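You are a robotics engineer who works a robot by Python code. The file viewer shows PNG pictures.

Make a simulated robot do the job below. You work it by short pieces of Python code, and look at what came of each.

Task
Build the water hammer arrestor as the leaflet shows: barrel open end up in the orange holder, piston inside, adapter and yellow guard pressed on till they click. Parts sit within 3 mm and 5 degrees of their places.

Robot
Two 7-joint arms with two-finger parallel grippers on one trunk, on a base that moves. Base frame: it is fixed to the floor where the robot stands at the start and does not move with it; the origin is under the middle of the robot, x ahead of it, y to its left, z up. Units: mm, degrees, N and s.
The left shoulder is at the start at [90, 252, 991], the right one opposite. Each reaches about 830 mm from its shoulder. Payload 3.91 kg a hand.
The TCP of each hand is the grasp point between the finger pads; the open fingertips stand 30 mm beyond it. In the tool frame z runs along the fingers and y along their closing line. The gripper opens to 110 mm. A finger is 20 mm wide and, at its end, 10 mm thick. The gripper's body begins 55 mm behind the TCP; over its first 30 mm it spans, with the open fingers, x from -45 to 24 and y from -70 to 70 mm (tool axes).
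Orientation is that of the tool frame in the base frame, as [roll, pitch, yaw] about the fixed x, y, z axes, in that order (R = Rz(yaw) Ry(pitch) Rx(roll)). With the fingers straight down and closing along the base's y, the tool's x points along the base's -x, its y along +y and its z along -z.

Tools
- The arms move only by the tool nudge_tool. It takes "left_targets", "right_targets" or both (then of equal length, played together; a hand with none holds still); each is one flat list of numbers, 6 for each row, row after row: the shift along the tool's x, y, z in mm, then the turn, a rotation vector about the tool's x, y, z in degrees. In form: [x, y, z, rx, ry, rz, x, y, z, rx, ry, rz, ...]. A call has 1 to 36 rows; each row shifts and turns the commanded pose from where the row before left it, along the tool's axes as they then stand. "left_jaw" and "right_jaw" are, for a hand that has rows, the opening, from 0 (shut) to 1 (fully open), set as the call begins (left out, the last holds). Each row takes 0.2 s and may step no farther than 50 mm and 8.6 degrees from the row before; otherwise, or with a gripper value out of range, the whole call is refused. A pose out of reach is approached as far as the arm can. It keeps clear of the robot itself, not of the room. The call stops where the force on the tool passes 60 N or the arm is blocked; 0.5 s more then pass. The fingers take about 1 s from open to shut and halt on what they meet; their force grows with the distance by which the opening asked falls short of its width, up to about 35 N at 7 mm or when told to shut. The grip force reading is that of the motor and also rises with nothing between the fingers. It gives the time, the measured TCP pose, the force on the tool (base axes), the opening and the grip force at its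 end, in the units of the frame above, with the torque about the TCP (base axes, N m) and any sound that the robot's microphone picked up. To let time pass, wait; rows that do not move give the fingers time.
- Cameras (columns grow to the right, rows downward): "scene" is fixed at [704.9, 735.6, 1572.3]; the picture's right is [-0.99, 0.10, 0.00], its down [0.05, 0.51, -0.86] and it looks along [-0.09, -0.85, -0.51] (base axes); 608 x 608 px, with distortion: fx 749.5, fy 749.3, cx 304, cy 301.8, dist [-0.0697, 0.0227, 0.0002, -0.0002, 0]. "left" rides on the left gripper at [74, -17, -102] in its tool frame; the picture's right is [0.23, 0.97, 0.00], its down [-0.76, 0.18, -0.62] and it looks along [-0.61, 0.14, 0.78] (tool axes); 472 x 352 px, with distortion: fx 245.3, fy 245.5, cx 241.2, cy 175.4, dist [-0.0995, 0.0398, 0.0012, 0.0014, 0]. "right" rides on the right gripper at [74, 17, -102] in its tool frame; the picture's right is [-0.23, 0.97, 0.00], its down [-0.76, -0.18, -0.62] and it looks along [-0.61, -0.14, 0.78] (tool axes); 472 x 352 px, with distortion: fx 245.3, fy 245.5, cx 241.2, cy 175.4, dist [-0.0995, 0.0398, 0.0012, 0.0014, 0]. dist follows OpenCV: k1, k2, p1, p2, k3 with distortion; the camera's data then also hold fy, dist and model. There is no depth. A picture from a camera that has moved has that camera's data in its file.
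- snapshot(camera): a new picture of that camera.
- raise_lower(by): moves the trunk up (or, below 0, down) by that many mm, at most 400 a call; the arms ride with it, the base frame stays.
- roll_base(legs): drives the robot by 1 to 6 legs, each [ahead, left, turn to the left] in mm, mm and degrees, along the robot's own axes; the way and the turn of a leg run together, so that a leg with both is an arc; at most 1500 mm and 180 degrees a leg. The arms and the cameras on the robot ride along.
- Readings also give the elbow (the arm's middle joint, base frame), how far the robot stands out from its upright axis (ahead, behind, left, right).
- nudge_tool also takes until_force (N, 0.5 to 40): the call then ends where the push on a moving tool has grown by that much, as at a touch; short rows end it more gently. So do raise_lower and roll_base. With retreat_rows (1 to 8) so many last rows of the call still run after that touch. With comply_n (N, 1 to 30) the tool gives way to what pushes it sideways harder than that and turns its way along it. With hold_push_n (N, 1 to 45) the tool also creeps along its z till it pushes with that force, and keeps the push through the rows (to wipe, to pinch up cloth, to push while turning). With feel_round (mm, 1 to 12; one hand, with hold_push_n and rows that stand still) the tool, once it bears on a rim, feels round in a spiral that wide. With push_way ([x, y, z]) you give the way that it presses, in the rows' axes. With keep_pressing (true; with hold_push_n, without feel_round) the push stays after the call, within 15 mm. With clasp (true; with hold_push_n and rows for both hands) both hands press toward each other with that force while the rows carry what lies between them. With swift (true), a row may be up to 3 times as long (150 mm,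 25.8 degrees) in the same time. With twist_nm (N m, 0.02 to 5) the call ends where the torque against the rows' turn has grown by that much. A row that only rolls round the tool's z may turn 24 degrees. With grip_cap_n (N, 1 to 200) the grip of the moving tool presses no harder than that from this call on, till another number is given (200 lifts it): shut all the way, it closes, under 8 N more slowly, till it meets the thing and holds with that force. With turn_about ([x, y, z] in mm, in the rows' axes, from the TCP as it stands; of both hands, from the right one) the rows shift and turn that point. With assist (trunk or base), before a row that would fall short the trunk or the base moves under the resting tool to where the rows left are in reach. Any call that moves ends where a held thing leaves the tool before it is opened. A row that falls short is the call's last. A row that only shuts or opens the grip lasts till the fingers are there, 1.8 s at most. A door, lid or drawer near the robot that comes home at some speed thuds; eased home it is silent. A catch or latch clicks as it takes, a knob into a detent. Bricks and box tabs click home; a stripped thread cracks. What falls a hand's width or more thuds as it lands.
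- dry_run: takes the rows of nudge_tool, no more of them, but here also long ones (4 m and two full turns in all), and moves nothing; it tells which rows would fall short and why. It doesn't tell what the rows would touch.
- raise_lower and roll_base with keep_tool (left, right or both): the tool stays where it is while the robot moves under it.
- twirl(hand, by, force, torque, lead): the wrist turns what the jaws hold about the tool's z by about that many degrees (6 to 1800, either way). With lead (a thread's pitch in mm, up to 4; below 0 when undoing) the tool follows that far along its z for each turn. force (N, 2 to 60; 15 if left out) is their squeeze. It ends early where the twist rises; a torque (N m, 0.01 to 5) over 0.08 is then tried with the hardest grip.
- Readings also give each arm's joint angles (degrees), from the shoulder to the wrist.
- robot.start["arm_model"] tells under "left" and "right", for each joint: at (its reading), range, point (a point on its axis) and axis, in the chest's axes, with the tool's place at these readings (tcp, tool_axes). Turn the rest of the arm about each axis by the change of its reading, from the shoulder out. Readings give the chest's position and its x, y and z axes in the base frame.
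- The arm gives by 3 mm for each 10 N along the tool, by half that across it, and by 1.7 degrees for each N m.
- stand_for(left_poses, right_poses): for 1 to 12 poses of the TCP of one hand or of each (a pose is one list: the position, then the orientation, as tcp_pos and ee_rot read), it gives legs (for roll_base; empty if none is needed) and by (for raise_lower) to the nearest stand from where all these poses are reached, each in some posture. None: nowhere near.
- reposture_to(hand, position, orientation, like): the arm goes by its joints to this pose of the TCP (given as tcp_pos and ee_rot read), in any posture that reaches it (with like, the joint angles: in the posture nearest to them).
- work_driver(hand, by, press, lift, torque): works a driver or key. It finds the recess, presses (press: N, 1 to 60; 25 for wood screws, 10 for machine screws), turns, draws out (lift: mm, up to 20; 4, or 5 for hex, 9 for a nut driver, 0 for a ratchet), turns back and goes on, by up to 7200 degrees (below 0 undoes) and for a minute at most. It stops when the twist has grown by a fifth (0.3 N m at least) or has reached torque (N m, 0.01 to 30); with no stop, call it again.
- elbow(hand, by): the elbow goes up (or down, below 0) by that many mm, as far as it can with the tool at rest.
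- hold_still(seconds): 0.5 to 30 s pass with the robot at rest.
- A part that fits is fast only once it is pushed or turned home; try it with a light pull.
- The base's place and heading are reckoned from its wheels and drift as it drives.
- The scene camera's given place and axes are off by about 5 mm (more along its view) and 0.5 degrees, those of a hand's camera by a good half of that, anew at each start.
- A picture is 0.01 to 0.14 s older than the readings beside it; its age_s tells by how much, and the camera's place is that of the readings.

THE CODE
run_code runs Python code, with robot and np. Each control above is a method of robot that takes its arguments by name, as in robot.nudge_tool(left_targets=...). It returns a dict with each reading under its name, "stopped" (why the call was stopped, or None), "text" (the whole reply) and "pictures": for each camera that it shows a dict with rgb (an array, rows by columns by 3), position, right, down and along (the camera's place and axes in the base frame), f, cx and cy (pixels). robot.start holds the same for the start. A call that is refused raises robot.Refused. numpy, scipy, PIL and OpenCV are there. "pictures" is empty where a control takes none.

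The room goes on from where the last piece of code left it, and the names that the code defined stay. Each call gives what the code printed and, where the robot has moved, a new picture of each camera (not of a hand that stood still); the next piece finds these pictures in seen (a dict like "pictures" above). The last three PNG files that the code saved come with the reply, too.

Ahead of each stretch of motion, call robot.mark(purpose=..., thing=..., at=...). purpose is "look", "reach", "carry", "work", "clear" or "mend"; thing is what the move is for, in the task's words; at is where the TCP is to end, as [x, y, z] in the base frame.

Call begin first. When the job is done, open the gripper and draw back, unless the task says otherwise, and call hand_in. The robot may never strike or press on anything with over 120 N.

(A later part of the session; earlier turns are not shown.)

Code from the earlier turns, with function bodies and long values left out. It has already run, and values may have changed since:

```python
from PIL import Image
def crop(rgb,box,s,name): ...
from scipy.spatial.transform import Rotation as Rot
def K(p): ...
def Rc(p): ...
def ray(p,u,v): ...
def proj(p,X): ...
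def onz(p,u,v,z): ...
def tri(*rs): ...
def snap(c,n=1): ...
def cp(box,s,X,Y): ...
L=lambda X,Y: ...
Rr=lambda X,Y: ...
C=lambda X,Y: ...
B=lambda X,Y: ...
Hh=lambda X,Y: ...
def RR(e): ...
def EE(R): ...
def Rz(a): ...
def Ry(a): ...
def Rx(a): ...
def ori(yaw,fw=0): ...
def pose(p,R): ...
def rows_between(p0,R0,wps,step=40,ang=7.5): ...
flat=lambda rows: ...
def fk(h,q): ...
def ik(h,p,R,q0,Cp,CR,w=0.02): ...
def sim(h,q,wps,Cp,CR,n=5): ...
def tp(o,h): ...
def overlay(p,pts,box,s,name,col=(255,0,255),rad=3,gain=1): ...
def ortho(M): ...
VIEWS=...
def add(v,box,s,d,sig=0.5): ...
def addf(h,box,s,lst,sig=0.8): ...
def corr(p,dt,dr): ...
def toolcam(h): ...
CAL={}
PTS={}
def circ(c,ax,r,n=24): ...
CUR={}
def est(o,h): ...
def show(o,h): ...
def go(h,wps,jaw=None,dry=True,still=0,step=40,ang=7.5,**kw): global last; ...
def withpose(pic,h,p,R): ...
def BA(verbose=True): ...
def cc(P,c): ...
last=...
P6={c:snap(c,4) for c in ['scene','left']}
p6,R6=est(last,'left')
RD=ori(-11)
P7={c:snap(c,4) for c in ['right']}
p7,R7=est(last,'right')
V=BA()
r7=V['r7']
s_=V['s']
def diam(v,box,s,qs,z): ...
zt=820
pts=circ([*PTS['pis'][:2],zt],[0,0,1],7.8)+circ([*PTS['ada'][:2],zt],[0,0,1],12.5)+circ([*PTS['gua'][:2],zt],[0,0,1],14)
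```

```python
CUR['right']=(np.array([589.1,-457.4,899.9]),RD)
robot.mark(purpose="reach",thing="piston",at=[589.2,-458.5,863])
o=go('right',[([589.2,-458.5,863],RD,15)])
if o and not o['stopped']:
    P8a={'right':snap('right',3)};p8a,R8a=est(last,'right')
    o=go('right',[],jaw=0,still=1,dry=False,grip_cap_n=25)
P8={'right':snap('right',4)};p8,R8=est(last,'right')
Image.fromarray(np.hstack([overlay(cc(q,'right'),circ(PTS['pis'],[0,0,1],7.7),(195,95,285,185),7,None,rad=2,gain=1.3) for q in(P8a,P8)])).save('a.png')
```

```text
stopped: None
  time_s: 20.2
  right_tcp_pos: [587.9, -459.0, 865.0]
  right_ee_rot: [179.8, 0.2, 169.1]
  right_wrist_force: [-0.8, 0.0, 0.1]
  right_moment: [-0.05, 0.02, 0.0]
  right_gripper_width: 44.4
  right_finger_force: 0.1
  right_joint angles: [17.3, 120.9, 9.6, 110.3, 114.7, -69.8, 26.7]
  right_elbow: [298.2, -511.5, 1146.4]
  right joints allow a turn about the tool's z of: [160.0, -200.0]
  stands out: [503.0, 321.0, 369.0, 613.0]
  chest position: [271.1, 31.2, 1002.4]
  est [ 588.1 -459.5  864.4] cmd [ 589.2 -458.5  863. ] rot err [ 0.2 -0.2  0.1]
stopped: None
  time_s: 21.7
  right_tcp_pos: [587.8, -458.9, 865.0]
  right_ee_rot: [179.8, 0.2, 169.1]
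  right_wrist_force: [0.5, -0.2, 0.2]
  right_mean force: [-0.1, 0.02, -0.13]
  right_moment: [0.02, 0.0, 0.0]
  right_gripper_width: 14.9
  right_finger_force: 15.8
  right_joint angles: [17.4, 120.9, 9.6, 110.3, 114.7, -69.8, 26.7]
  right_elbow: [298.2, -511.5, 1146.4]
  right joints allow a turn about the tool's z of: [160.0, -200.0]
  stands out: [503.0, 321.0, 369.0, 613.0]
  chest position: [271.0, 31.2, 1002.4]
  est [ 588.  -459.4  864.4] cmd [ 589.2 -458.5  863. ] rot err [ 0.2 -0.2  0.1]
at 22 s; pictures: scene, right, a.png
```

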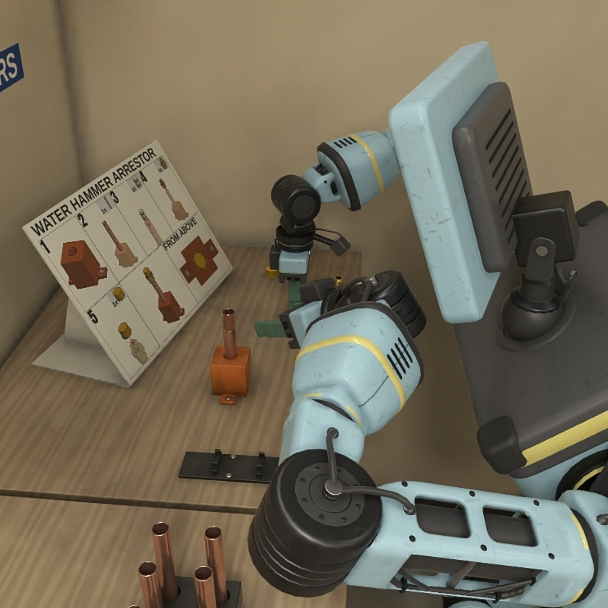

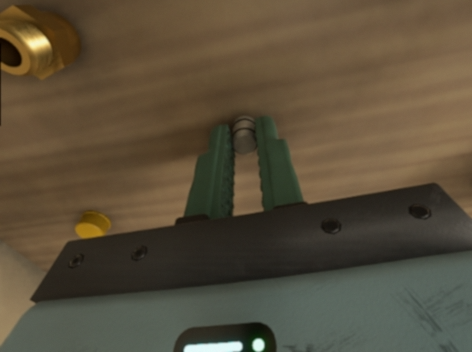

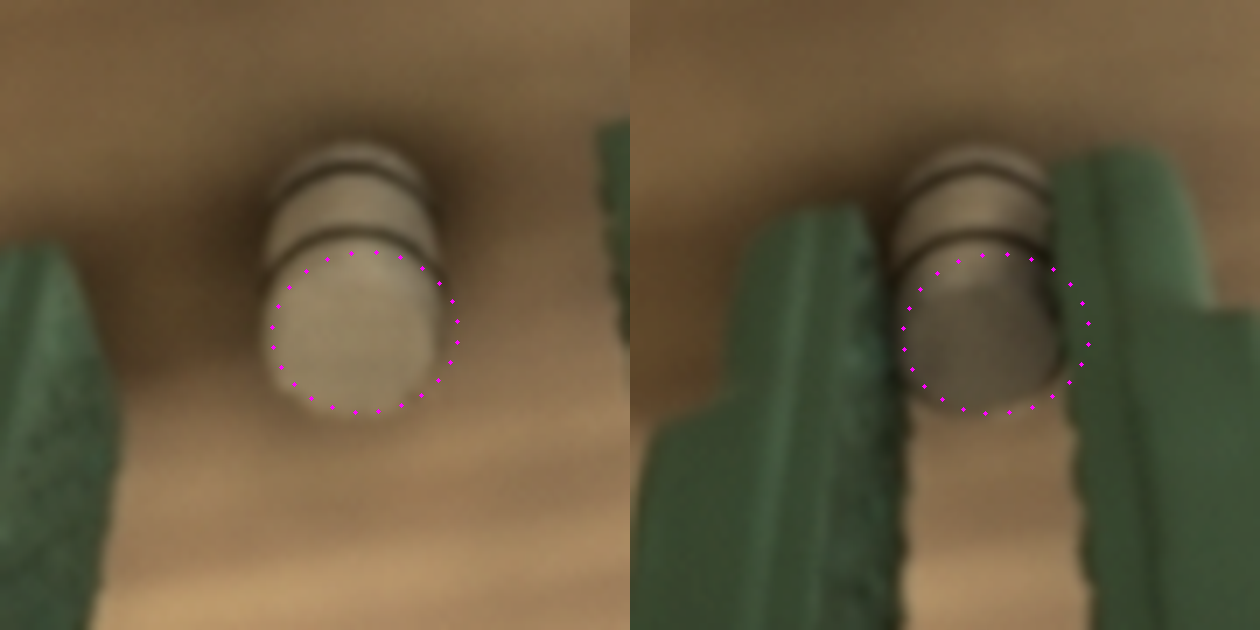

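```python
def bez(P,R0,R1,n):
    P=[np.array(x,float) for x in P];rv=Rot.from_matrix(R0.T@R1).as_rotvec();out=[]
    for i in range(1,n+1):
        s=i/n;s=0.5*s+0.5*(3*s*s-2*s**3)
        out.append(((1-s)**3*P[0]+3*s*(1-s)**2*P[1]+3*s*s*(1-s)*P[2]+s**3*P[3],R0@Rot.from_rotvec(rv*(3*s*s-2*s**3)).as_matrix(),49))
    return out
CUR['right']=(np.array([588.8,-459.0,863.3]),RD)
robot.mark(purpose="carry",thing="piston",at=[709.5,-254.5,994])
p=CUR['right'][0]
o=go('right',bez([p,p+[0,0,130],[660,-340,1045],[709.5,-254.5,1040]],RD,RD,11))
P9={c:snap(c,4) for c in ['scene','left','right']};p9,R9=est(last,'right')
pb=np.array([-1.3,0,44]);pts=circ(PTS['btop'],[0,0,1],9.6)+circ(p9+R9@pb,[0,0,1],7.7,12)
overlay(cc(P9,'right'),pts,(195,50,295,170),8,'a.png',rad=2,gain=1.3)
overlay(cc(P9,'scene'),pts,(200,265,260,335),12,'b.png',rad=2)
overlay(dict(V['l6'],rgb=P9['left']['rgb']),pts,(190,65,270,155),9,'c.png',rad=2)
```

```text
stopped: None
  time_s: 24.4
  right_tcp_pos: [708.2, -253.8, 1039.3]
  right_ee_rot: [-180.0, 0.1, 169.1]
  right_wrist_force: [0.1, 0.0, -0.7]
  right_moment: [0.03, -0.03, 0.0]
  right_gripper_width: 14.6
  right_finger_force: 20.5
  right_joint angles: [-9.0, 146.6, 62.7, 84.2, 125.7, -94.4, 46.3]
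  right_elbow: [444.8, -410.4, 1186.9]
  right joints allow a turn about the tool's z of: [120.0, -220.0]
  stands out: [598.0, 321.0, 369.0, 493.0]
  chest position: [271.5, 30.2, 1002.8]
  est [ 708.2 -253.  1039.6] cmd [ 709.5 -254.5 1040. ] rot err [-0.  -0.1  0.1]
at 24 s; pictures: scene, right, a.png, b.png, c.png
```

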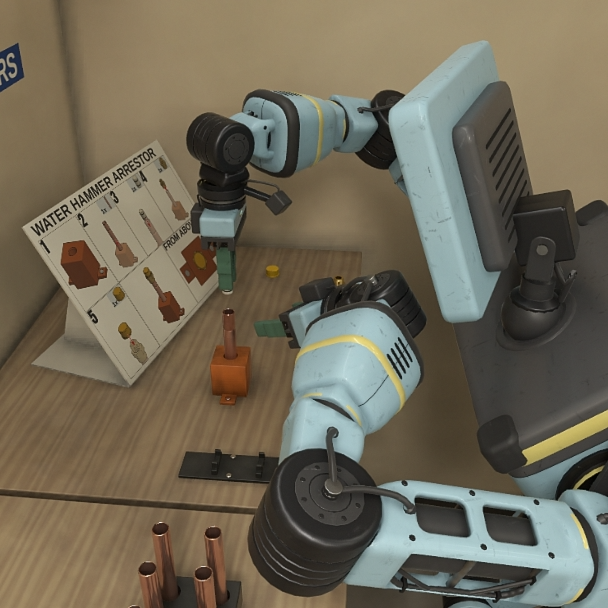

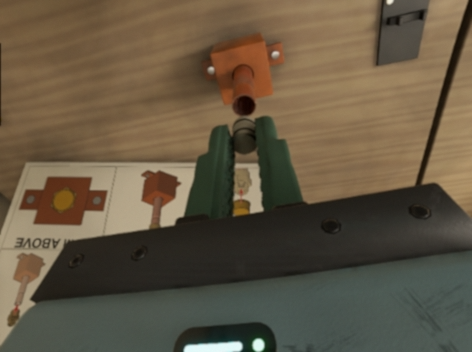

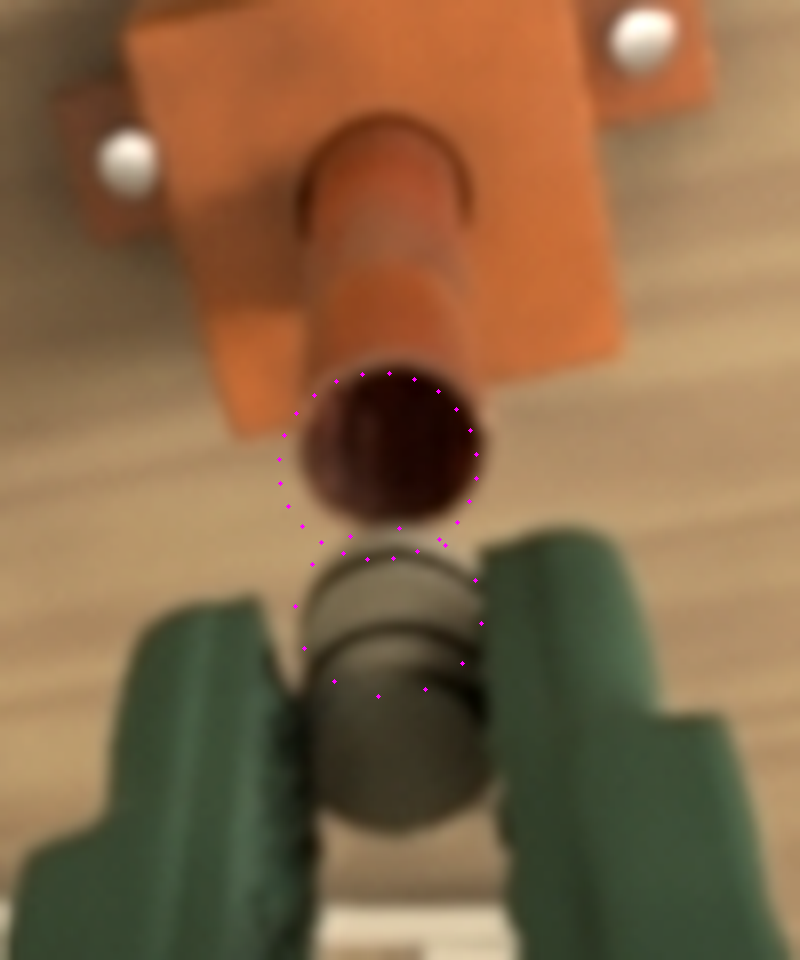

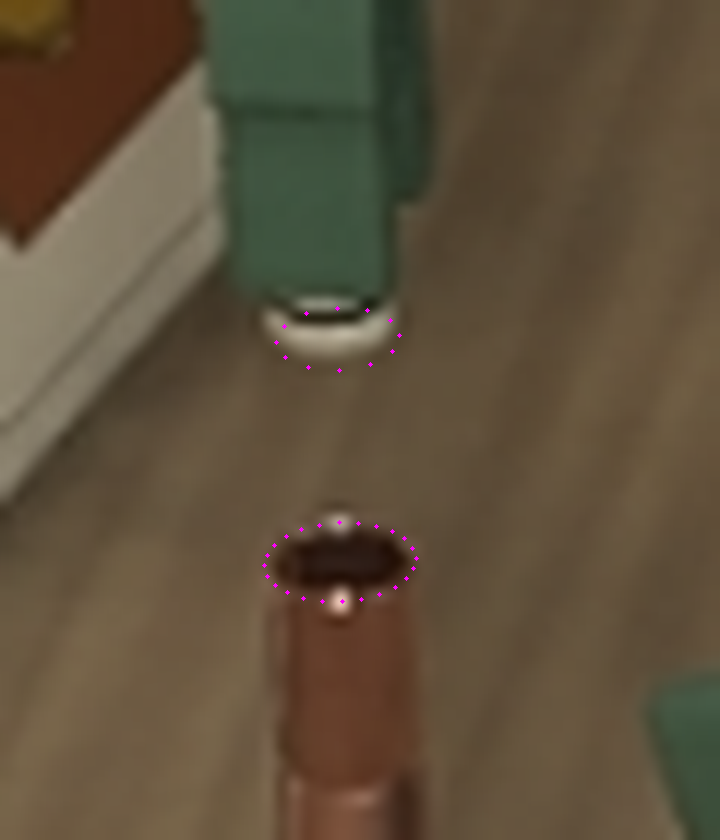

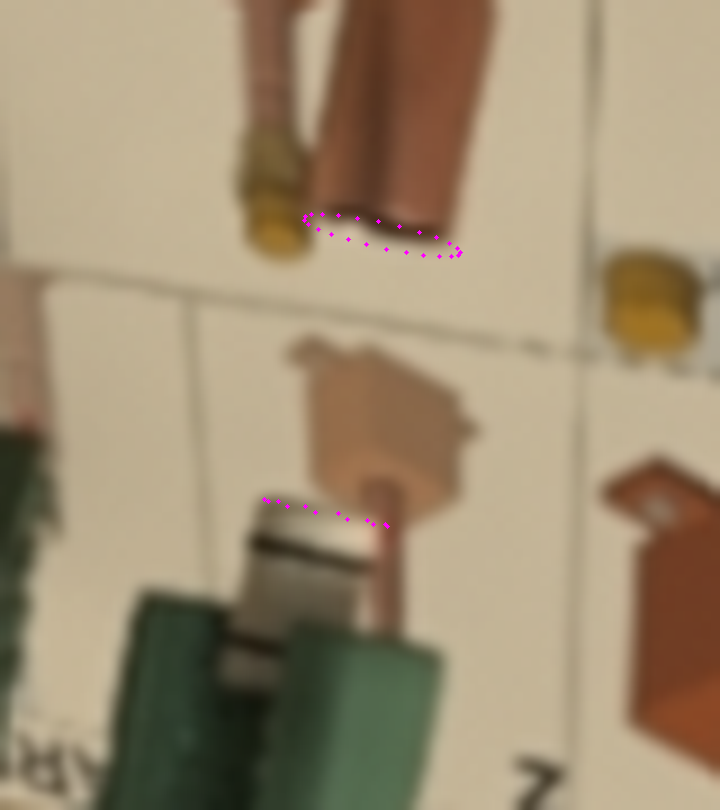

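```python
def rel(obs,T):
    rs=[]
    for cam,box,s,a,b in obs:
        o_,d=ray(cam,*cp(box,s,*a));sh=T-(o_+d*np.dot(T-o_,d))
        o2,d2=ray(cam,*cp(box,s,*b));rs.append((o2+sh,d2))
    X,r_=tri(*rs);print('offset',(X-T).round(2).tolist(),r_)
    if len(rs)==3:
        for i,j in((0,1),(0,2),(1,2)): print('   pair',i,j,tri(rs[i],rs[j])[0]-T)
    return X-T
VIEWS['r9']=('right',withpose(P9['right'],'right',p9,R9),1)
add('r9',(195,50),8,dict(btop=(394,444),hs_m=(129,163),hs_p=(645,42),hn_m=(124,40),hf_m=(235,442),hf_p=(625,352)))
VIEWS['r8']=('right',withpose(P8a['right'],'right',p8a,R8a),1)
add('r8',(195,95),7,dict(pis=(353,341)))
V=BA()
BT=PTS['btop']
d=rel([(V['r9'],(195,50),8,(394,444),(393,610)),(V['s'],(200,265),12,(340,562),(331,333)),(V['l6'],(190,65),9,(379,229),(320,509))],BT)
```

```text
rms 0.49779545361193284 max 2.709701411015252 od [-1.05, 0.65, -0.08] [-0.1  0.7]
scene [ 3.6  0.7 13.5] [-0.28, 0.31, -0.02]
left [-2.2  0.5 -1.3] [-0.06, 0.42, 0.02]
right [-1.6  1.3  1.7] [-0.18, 0.1, 0.04]
ada [ 497.4 -530.5  856.1] [0.7 1.  1.4]
btop [ 709.9 -253.6  962.1] [0.6 0.6 0.9]
cs_m [714.3 -81.4 825.6] [0.6 0.5 1.6]
cs_p [721.4 -44.1 826. ] [0.6 0.6 1.3]
gua [ 619.6 -621.4  834.6] [1.1 1.6 1.7]
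hf_m [ 732.5 -286.9  879.1] [0.7 0.7 1.2]
hf_p [ 742.3 -232.5  879.9] [0.7 0.7 1. ]
hn_m [ 678.6 -276.   879.2] [0.6 0.6 0.9]
hn_p [ 688.8 -222.   880.5] [0.8 1.3 1.6]
hole [ 711. -255.  880.] [0.8 1.1 1.1]
hs_m [ 702.9 -294.1  826.9] [0.9 0.7 1.4]
hs_p [ 718.7 -215.2  826. ] [0.6 0.7 1.2]
pf_m [ 780.9 -100.1  823.6] [0.7 0.6 1.4]
pf_p [790.8 -51.7 823.7] [0.8 0.6 1.4]
pis [ 589.1 -458.7  843. ] [0.8 0.6 1.4]
pn_m [645.7 -73.9 821.8] [1.  0.8 1.9]
pn_p [653.7 -25.7 823.4] [0.8 0.8 1.5]
offset [-0.26, -0.32, 33.8] [0.3, 0.4, 0.1]
   pair 0 1 [-0.2 -0.4 33.7]
   pair 0 2 [-0.  -0.5 33.9]
   pair 1 2 [-0.6  0.1 33.8]
at 24 s; pictures: none, as the robot has not moved
```

```python
p=CUR['right'][0]
o=go('right',[(p+[0.3,0.3,-30.5],RD,12)])
def look(name,extra=[],zs=0):
    P={c:snap(c,4) for c in ['scene','left','right']};p,R=est(last,'right');P['pose']=(p,R)
    P['rc']=corr(withpose(P['right'],'right',p,R),*CAL['right'])
    overlay(P['rc'],[],(195,70,295,180),8,'a.png',rad=2,gain=1.3)
    overlay(dict(V['s'],rgb=P['scene']['rgb']),extra,(200,265,260,335),12,'b.png',rad=2)
    overlay(dict(V['l6'],rgb=P['left']['rgb']),extra,(190,55,280,145),9,'c.png',rad=2)
    return P
AXP=[BT+[0,0,z] for z in range(-30,60,5)]
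P10=look('p',AXP)
```

```text
stopped: None
  time_s: 25.3
  right_tcp_pos: [709.0, -255.2, 1009.2]
  right_ee_rot: [-180.0, 0.1, 169.1]
  right_wrist_force: [-0.2, -0.1, 0.2]
  right_moment: [0.0, 0.02, -0.02]
  right_gripper_width: 14.6
  right_finger_force: 20.6
  right_joint angles: [-10.5, 145.2, 61.2, 88.0, 124.2, -90.6, 47.4]
  right_elbow: [447.2, -418.3, 1175.3]
  right joints allow a turn about the tool's z of: [120.0, -230.0]
  stands out: [599.0, 321.0, 369.0, 500.0]
  chest position: [271.7, 30.2, 1002.7]
  est [ 710.  -255.8 1009.3] cmd [ 709.8 -254.2 1009.5] rot err [-0.  -0.1  0.1]
at 25 s; pictures: scene, right, a.png, b.png, c.png
```

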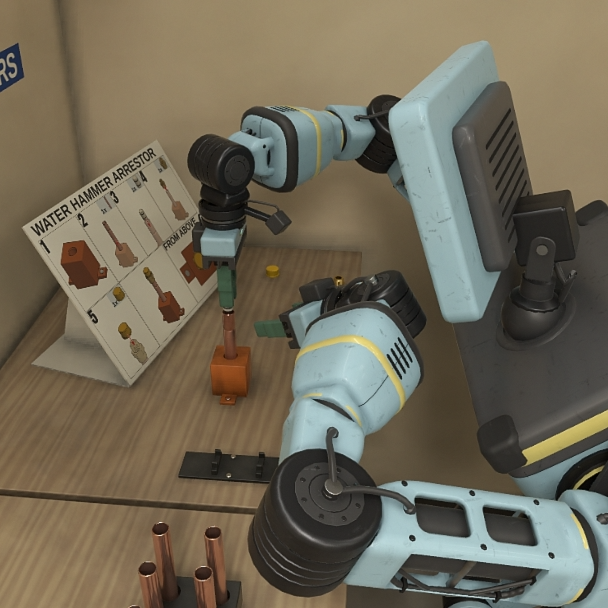

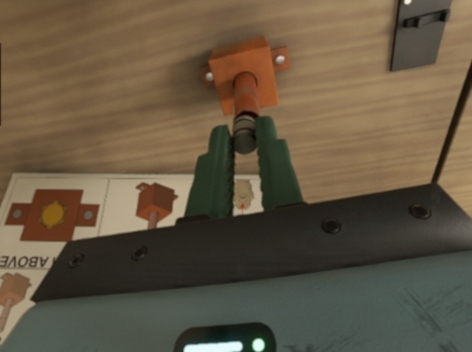

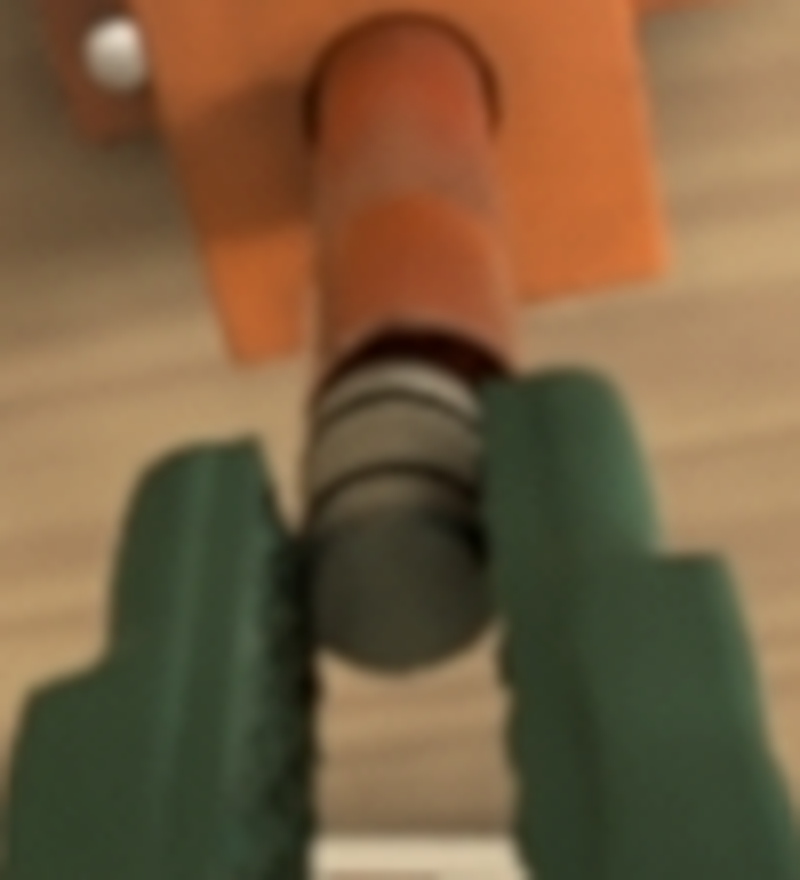

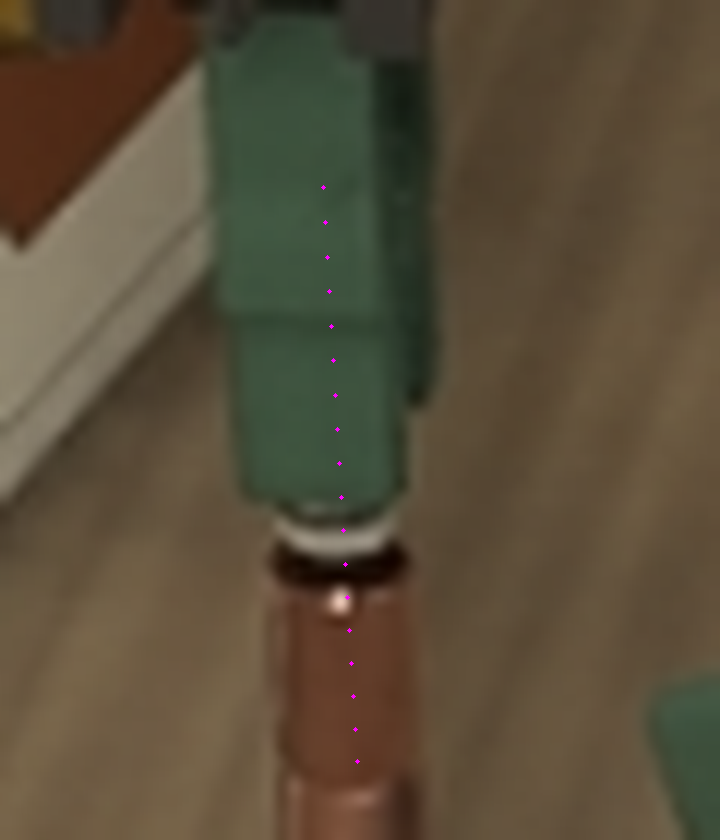

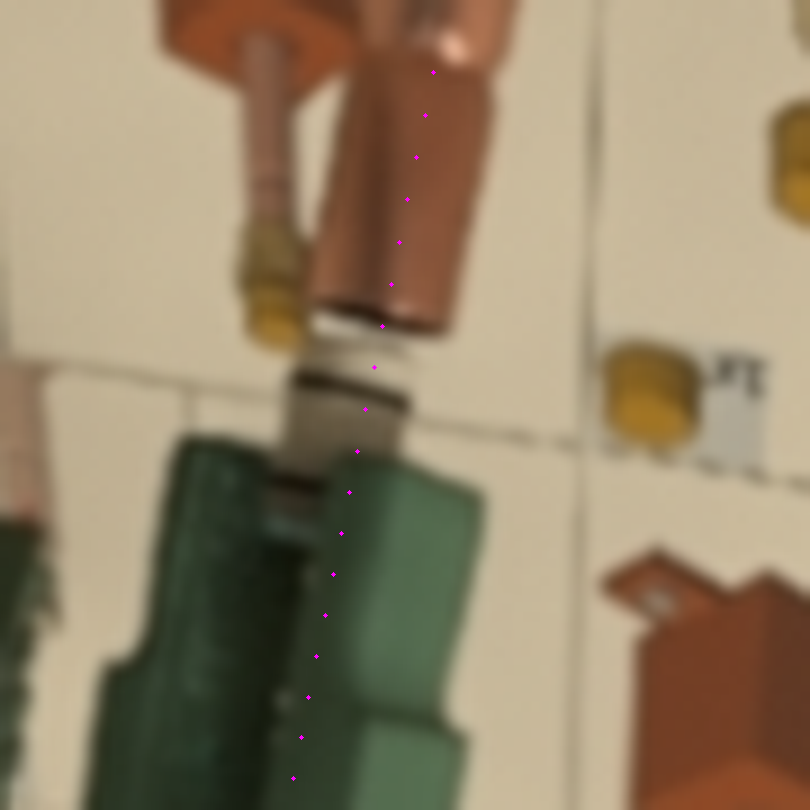

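```python
p=CUR['right'][0]
o=go('right',[(p+[0.4,1.8,-1.8],RD,12)])
P11=look('p',AXP)
```

```text
stopped: None
  time_s: 25.8
  right_tcp_pos: [708.9, -254.1, 1007.0]
  right_ee_rot: [-180.0, 0.1, 169.1]
  right_wrist_force: [0.5, 0.0, -1.1]
  right_moment: [0.02, -0.02, 0.03]
  right_gripper_width: 14.6
  right_finger_force: 20.6
  right_joint angles: [-10.7, 145.3, 61.2, 88.2, 124.1, -90.3, 47.6]
  right_elbow: [447.1, -419.0, 1177.6]
  right joints allow a turn about the tool's z of: [120.0, -230.0]
  stands out: [599.0, 321.0, 369.0, 500.0]
  chest position: [271.6, 30.3, 1002.7]
  est [ 709.8 -254.1 1007.2] cmd [ 710.2 -252.4 1007.7] rot err [-0.  -0.1  0.1]
at 26 s; pictures: scene, a.png, b.png, c.png
```

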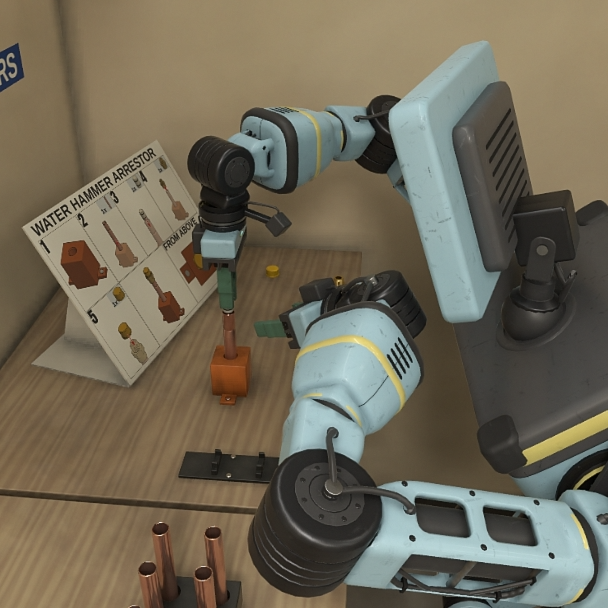

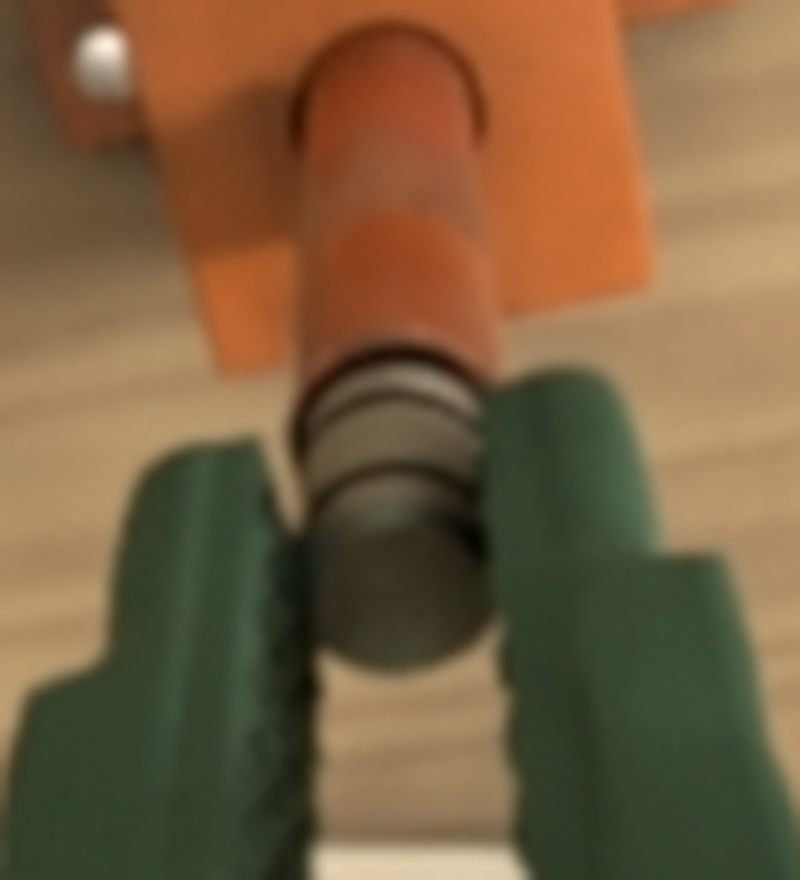

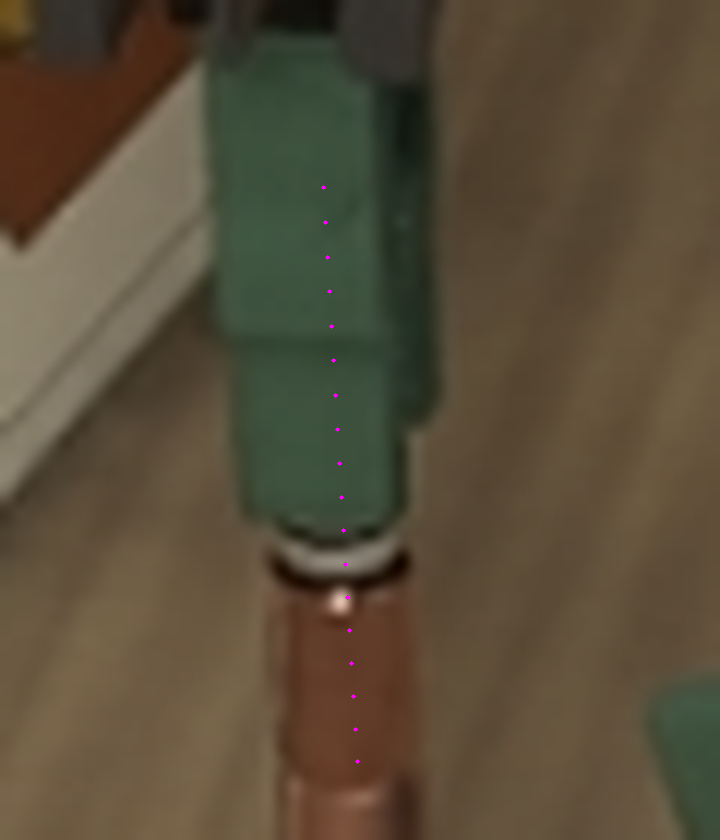

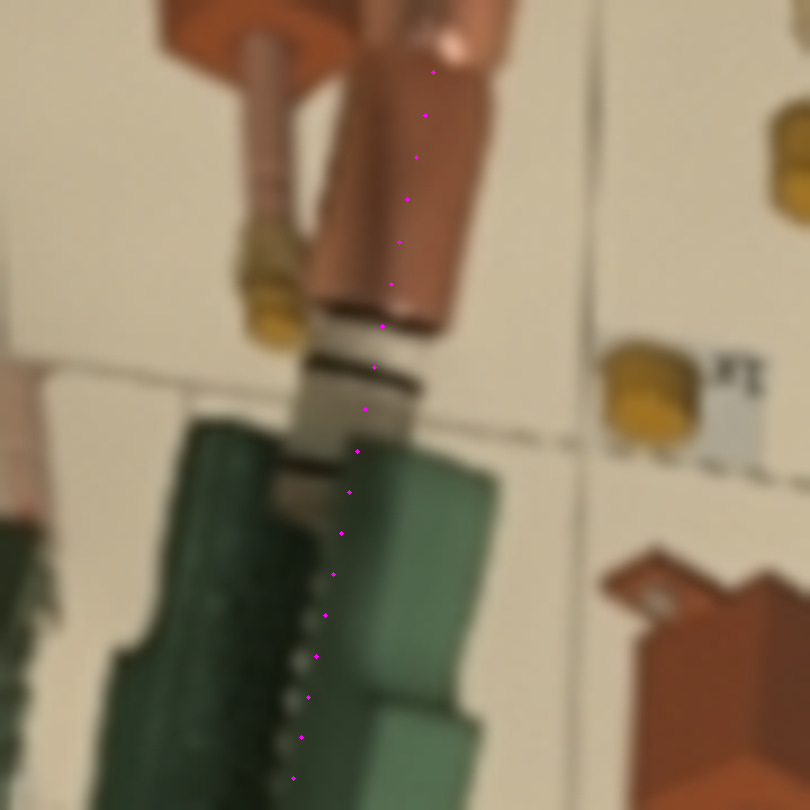

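```python
p=CUR['right'][0]
o=go('right',[(p+[0,0.2,-13],RD,3)],until_force=5)
P12=look('p',AXP)
```

```text
stopped: None
  time_s: 27.3
  right_tcp_pos: [709.8, -253.1, 994.5]
  right_ee_rot: [-180.0, 0.1, 169.1]
  right_wrist_force: [0.0, -0.7, -0.5]
  right_moment: [-0.03, -0.01, -0.01]
  right_gripper_width: 14.6
  right_finger_force: 20.8
  right_joint angles: [-11.5, 145.0, 60.6, 89.4, 123.4, -88.8, 48.1]
  right_elbow: [449.0, -420.6, 1176.7]
  right joints allow a turn about the tool's z of: [120.0, -230.0]
  stands out: [600.0, 321.0, 369.0, 501.0]
  chest position: [271.6, 30.3, 1002.7]
  est [ 710.6 -253.5  993.9] cmd [ 710.2 -252.2  994.7] rot err [ 0.  -0.1  0.1]
at 27 s; pictures: scene, right, a.png, b.png, c.png
```

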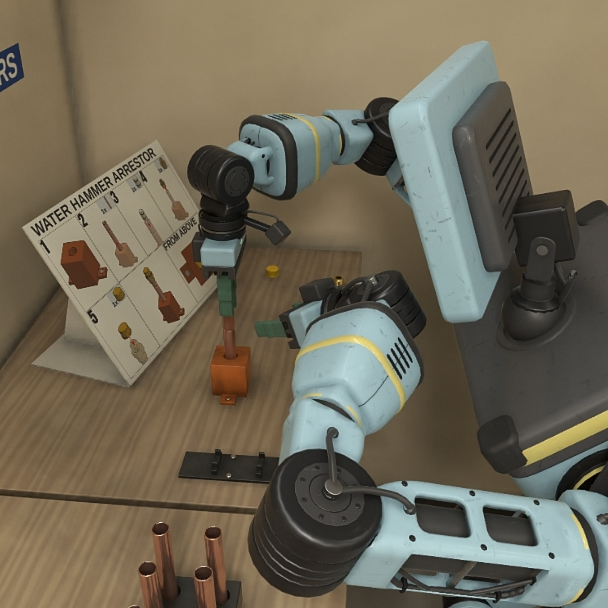

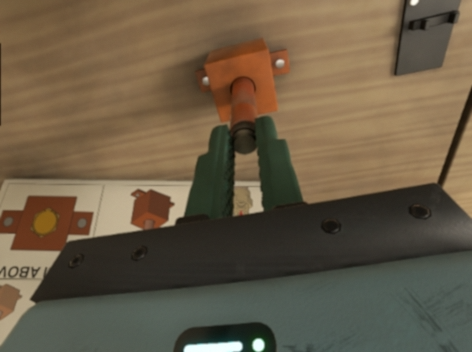

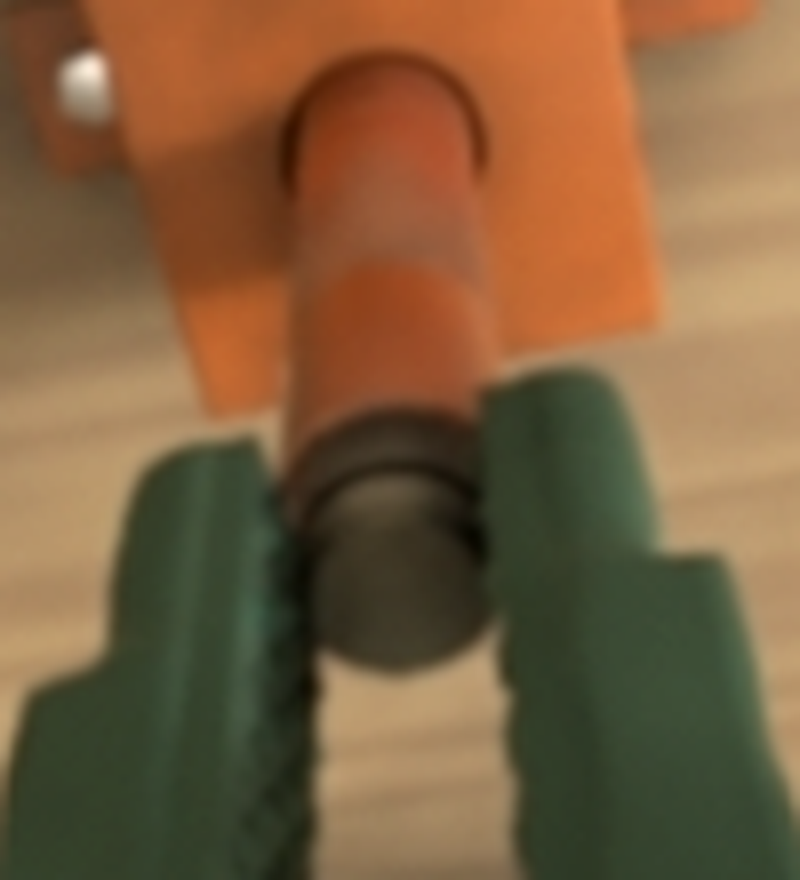

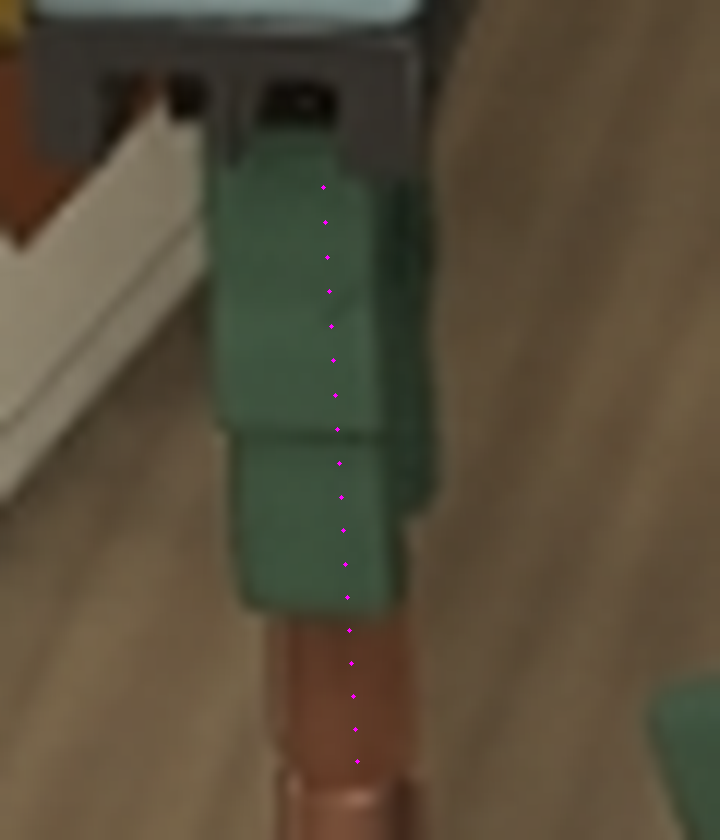

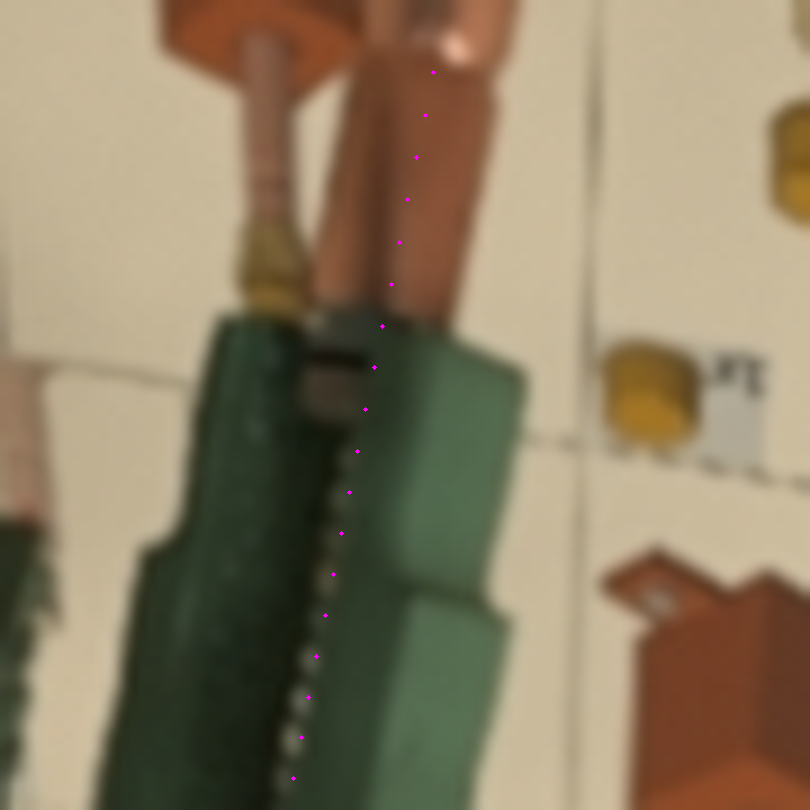

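```python
p=CUR['right'][0]
robot.mark(purpose="clear",thing="piston",at=[float(x) for x in p+[0,0,24]])
rows=[[0]*6]*2+rows_between(p,RD,[(p+[0,0,24],RD,12)])
last=robot.nudge_tool(right_targets=flat(rows),right_jaw=0.48,grip_cap_n=200);show(last,'right');CUR['right']=(p+[0,0,24],RD)
P13=look('p',AXP)
```

```text
stopped: None
  time_s: 29.0
  right_tcp_pos: [708.7, -253.1, 1018.3]
  right_ee_rot: [-180.0, 0.1, 169.1]
  right_wrist_force: [-0.8, -0.8, 0.2]
  right_moment: [0.01, 0.01, 0.0]
  right_gripper_width: 52.9
  right_finger_force: 0.0
  right_joint angles: [-9.9, 145.9, 61.2, 86.8, 125.0, -91.4, 47.0]
  right_elbow: [445.6, -412.9, 1183.3]
  right joints allow a turn about the tool's z of: [120.0, -230.0]
  stands out: [599.0, 321.0, 369.0, 497.0]
  chest position: [271.6, 30.3, 1002.7]
at 29 s; pictures: scene, right, a.png, b.png, c.png
```

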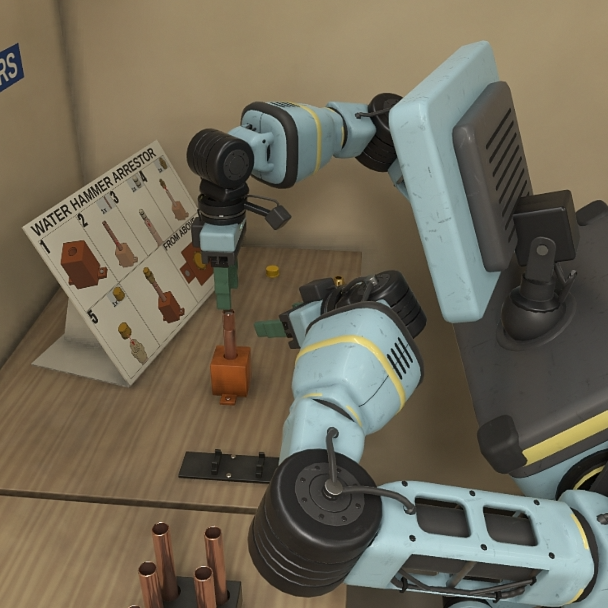

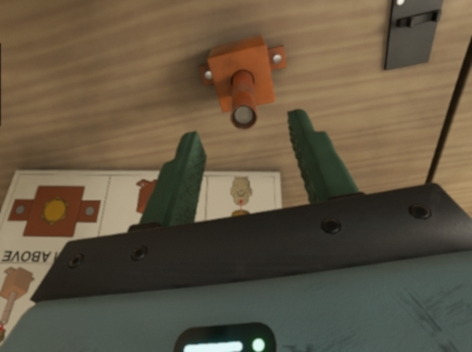

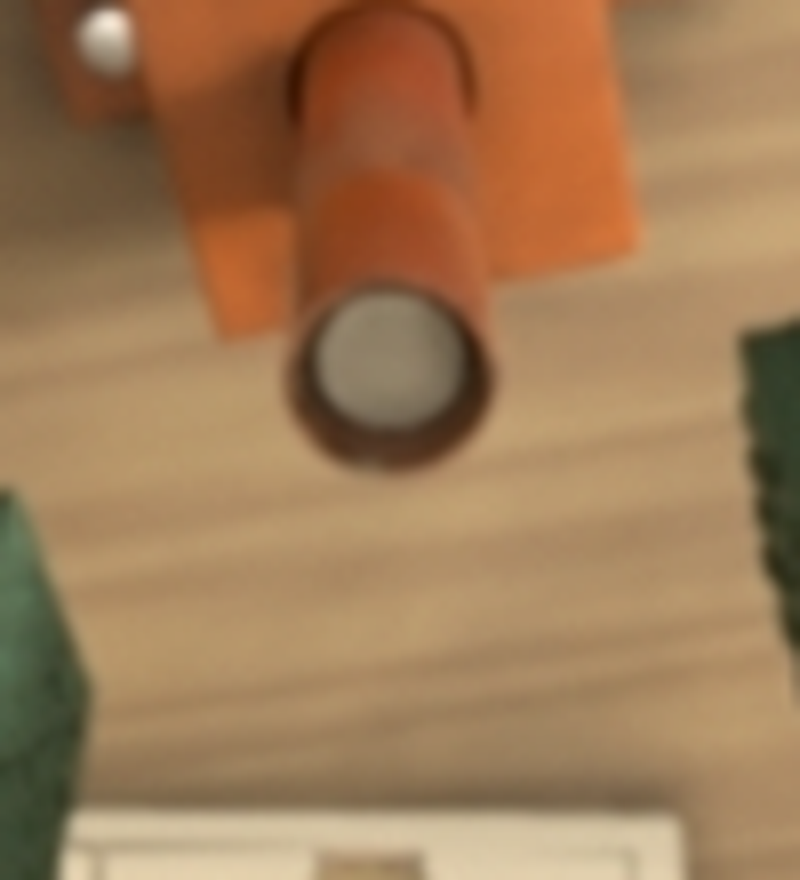

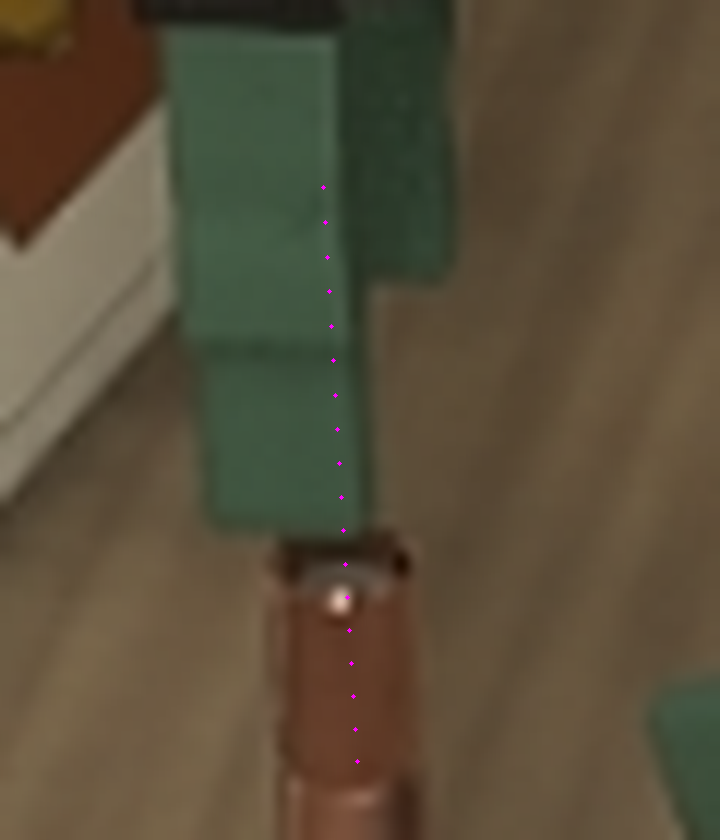

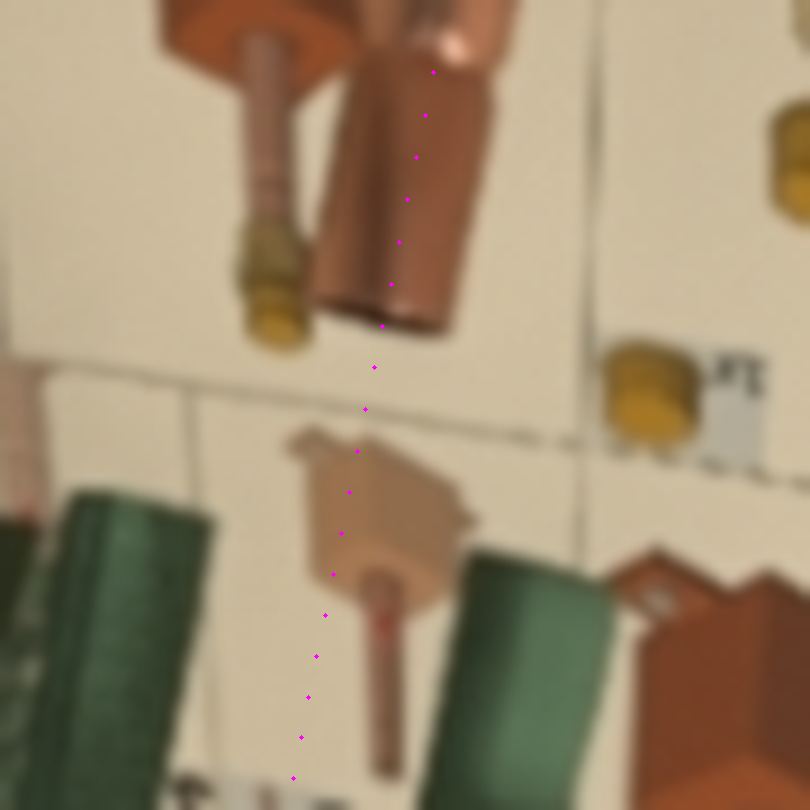

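```python
p=CUR['right'][0];RA=ori(-32)
CUR['right']=(p+[-0.3,-0.5,0],RD);p=CUR['right'][0]
robot.mark(purpose="reach",thing="adapter",at=[497.4,-530.5,859])
o=go('right',bez([p,p+[-40,-60,10],[505,-520,980],[497.4,-530.5,895]],RD,RA,12))
P14={'right':snap('right',4)};p14,R14=est(last,'right')
A=PTS['ada']
hexp=lambda c,z,a:[[c[0]+15.6*np.cos(np.radians(a+60*i)),c[1]+15.6*np.sin(np.radians(a+60*i)),z] for i in range(6)]
overlay(corr(withpose(P14['right'],'right',p14,R14),*CAL['right']),hexp(A,841.5,-32)+circ(A,[0,0,1],9.3,12),(195,70,295,160),10,'a.png',rad=2,gain=1.4)
```

```text
stopped: None
  time_s: 32.1
  right_tcp_pos: [496.9, -530.6, 893.3]
  right_ee_rot: [-180.0, -0.2, 147.9]
  right_wrist_force: [0.6, -0.4, -0.4]
  right_moment: [-0.03, -0.02, 0.02]
  right_gripper_width: 52.9
  right_finger_force: 0.0
  right_joint angles: [11.4, 82.0, 47.7, 112.8, 92.0, -113.7, 42.7]
  right_elbow: [215.1, -550.1, 959.1]
  right joints allow a turn about the tool's z of: [130.0, -210.0]
  stands out: [498.0, 321.0, 369.0, 648.0]
  chest position: [271.9, 30.2, 1001.4]
  est [ 497.2 -530.1  893.4] cmd [ 497.4 -530.5  895. ] rot err [ 0.1  0.1 -0.1]
at 32 s; pictures: scene, right, a.png
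```

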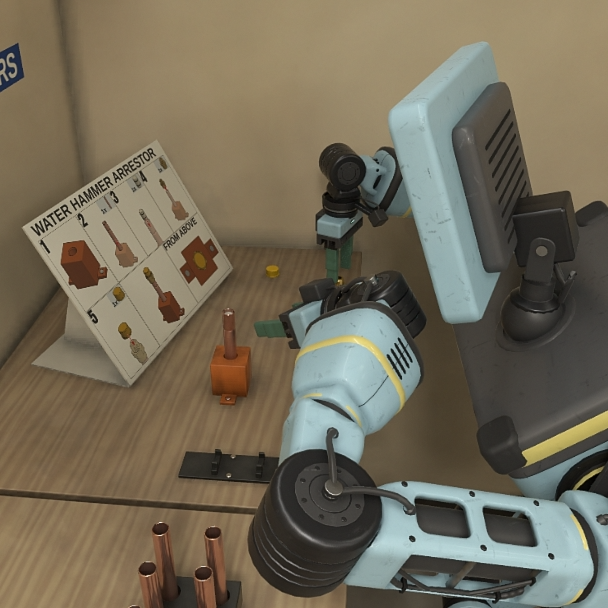

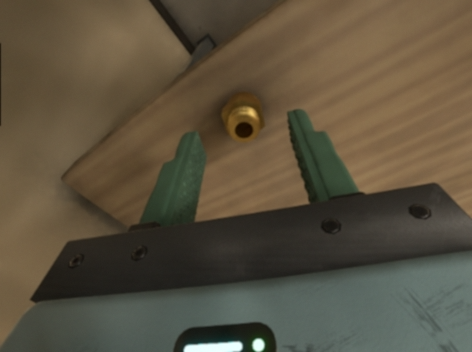

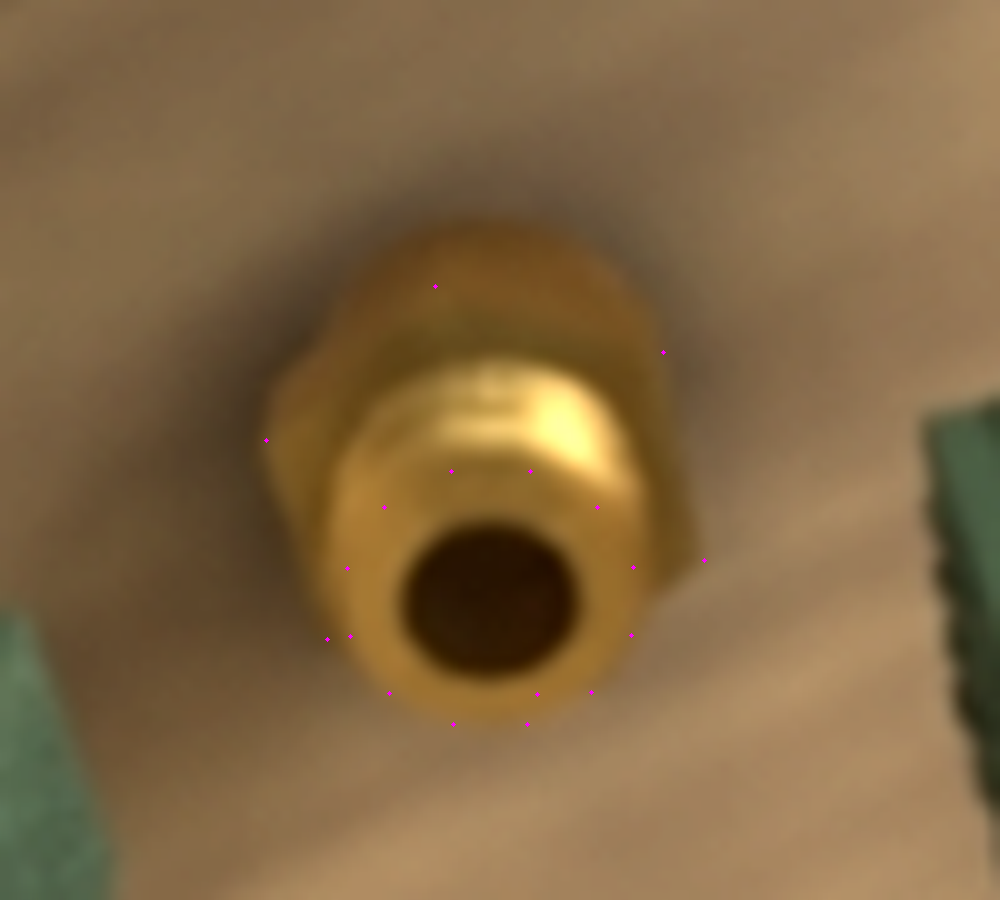

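```python
CUR['right']=(np.array([497.3,-530.3,894.2]),RA)
o=go('right',[([497.5,-530.5,859],RA,15)])
if o and not o['stopped']:
    o=go('right',[],jaw=0,still=1,dry=False)
P15={'right':snap('right',4)};p15,R15=est(last,'right')
overlay(corr(withpose(P15['right'],'right',p15,R15),*CAL['right']),hexp(A,841.5,-32)+circ(A,[0,0,1],9.3,12)+circ([A[0],A[1],820],[0,0,1],12.5),(195,90,295,190),10,'a.png',rad=2,gain=1.4)
```

```text
stopped: None
  time_s: 33.2
  right_tcp_pos: [497.0, -530.7, 858.8]
  right_ee_rot: [-180.0, -0.1, 147.9]
  right_wrist_force: [0.3, -0.7, -0.3]
  right_moment: [0.03, 0.02, 0.01]
  right_gripper_width: 52.9
  right_finger_force: 0.0
  right_joint angles: [7.3, 79.7, 46.6, 114.1, 88.6, -109.4, 41.7]
  right_elbow: [205.1, -551.0, 946.1]
  right joints allow a turn about the tool's z of: [130.0, -210.0]
  stands out: [498.0, 321.0, 369.0, 648.0]
  chest position: [269.9, 30.4, 1002.4]
  est [ 497.4 -530.7  859.4] cmd [ 497.5 -530.5  859. ] rot err [ 0.   0.1 -0.1]
stopped: None
  time_s: 33.9
  right_tcp_pos: [497.1, -530.6, 858.9]
  right_ee_rot: [-180.0, -0.1, 147.9]
  right_wrist_force: [-1.0, -0.3, -0.3]
  right_mean force: [-0.43, -0.09, -0.07]
  right_moment: [0.01, 0.02, 0.0]
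  right_gripper_width: 26.2
  right_finger_force: 35.0
  right_joint angles: [7.3, 79.7, 46.6, 114.1, 88.6, -109.4, 41.7]
  right_elbow: [205.1, -551.0, 946.1]
  right joints allow a turn about the tool's z of: [130.0, -210.0]
  stands out: [498.0, 321.0, 369.0, 648.0]
  chest position: [269.9, 30.4, 1002.3]
  est [ 497.4 -530.6  859.4] cmd [ 497.5 -530.5  859. ] rot err [ 0.   0.1 -0.1]
at 34 s; pictures: scene, right, a.png
```

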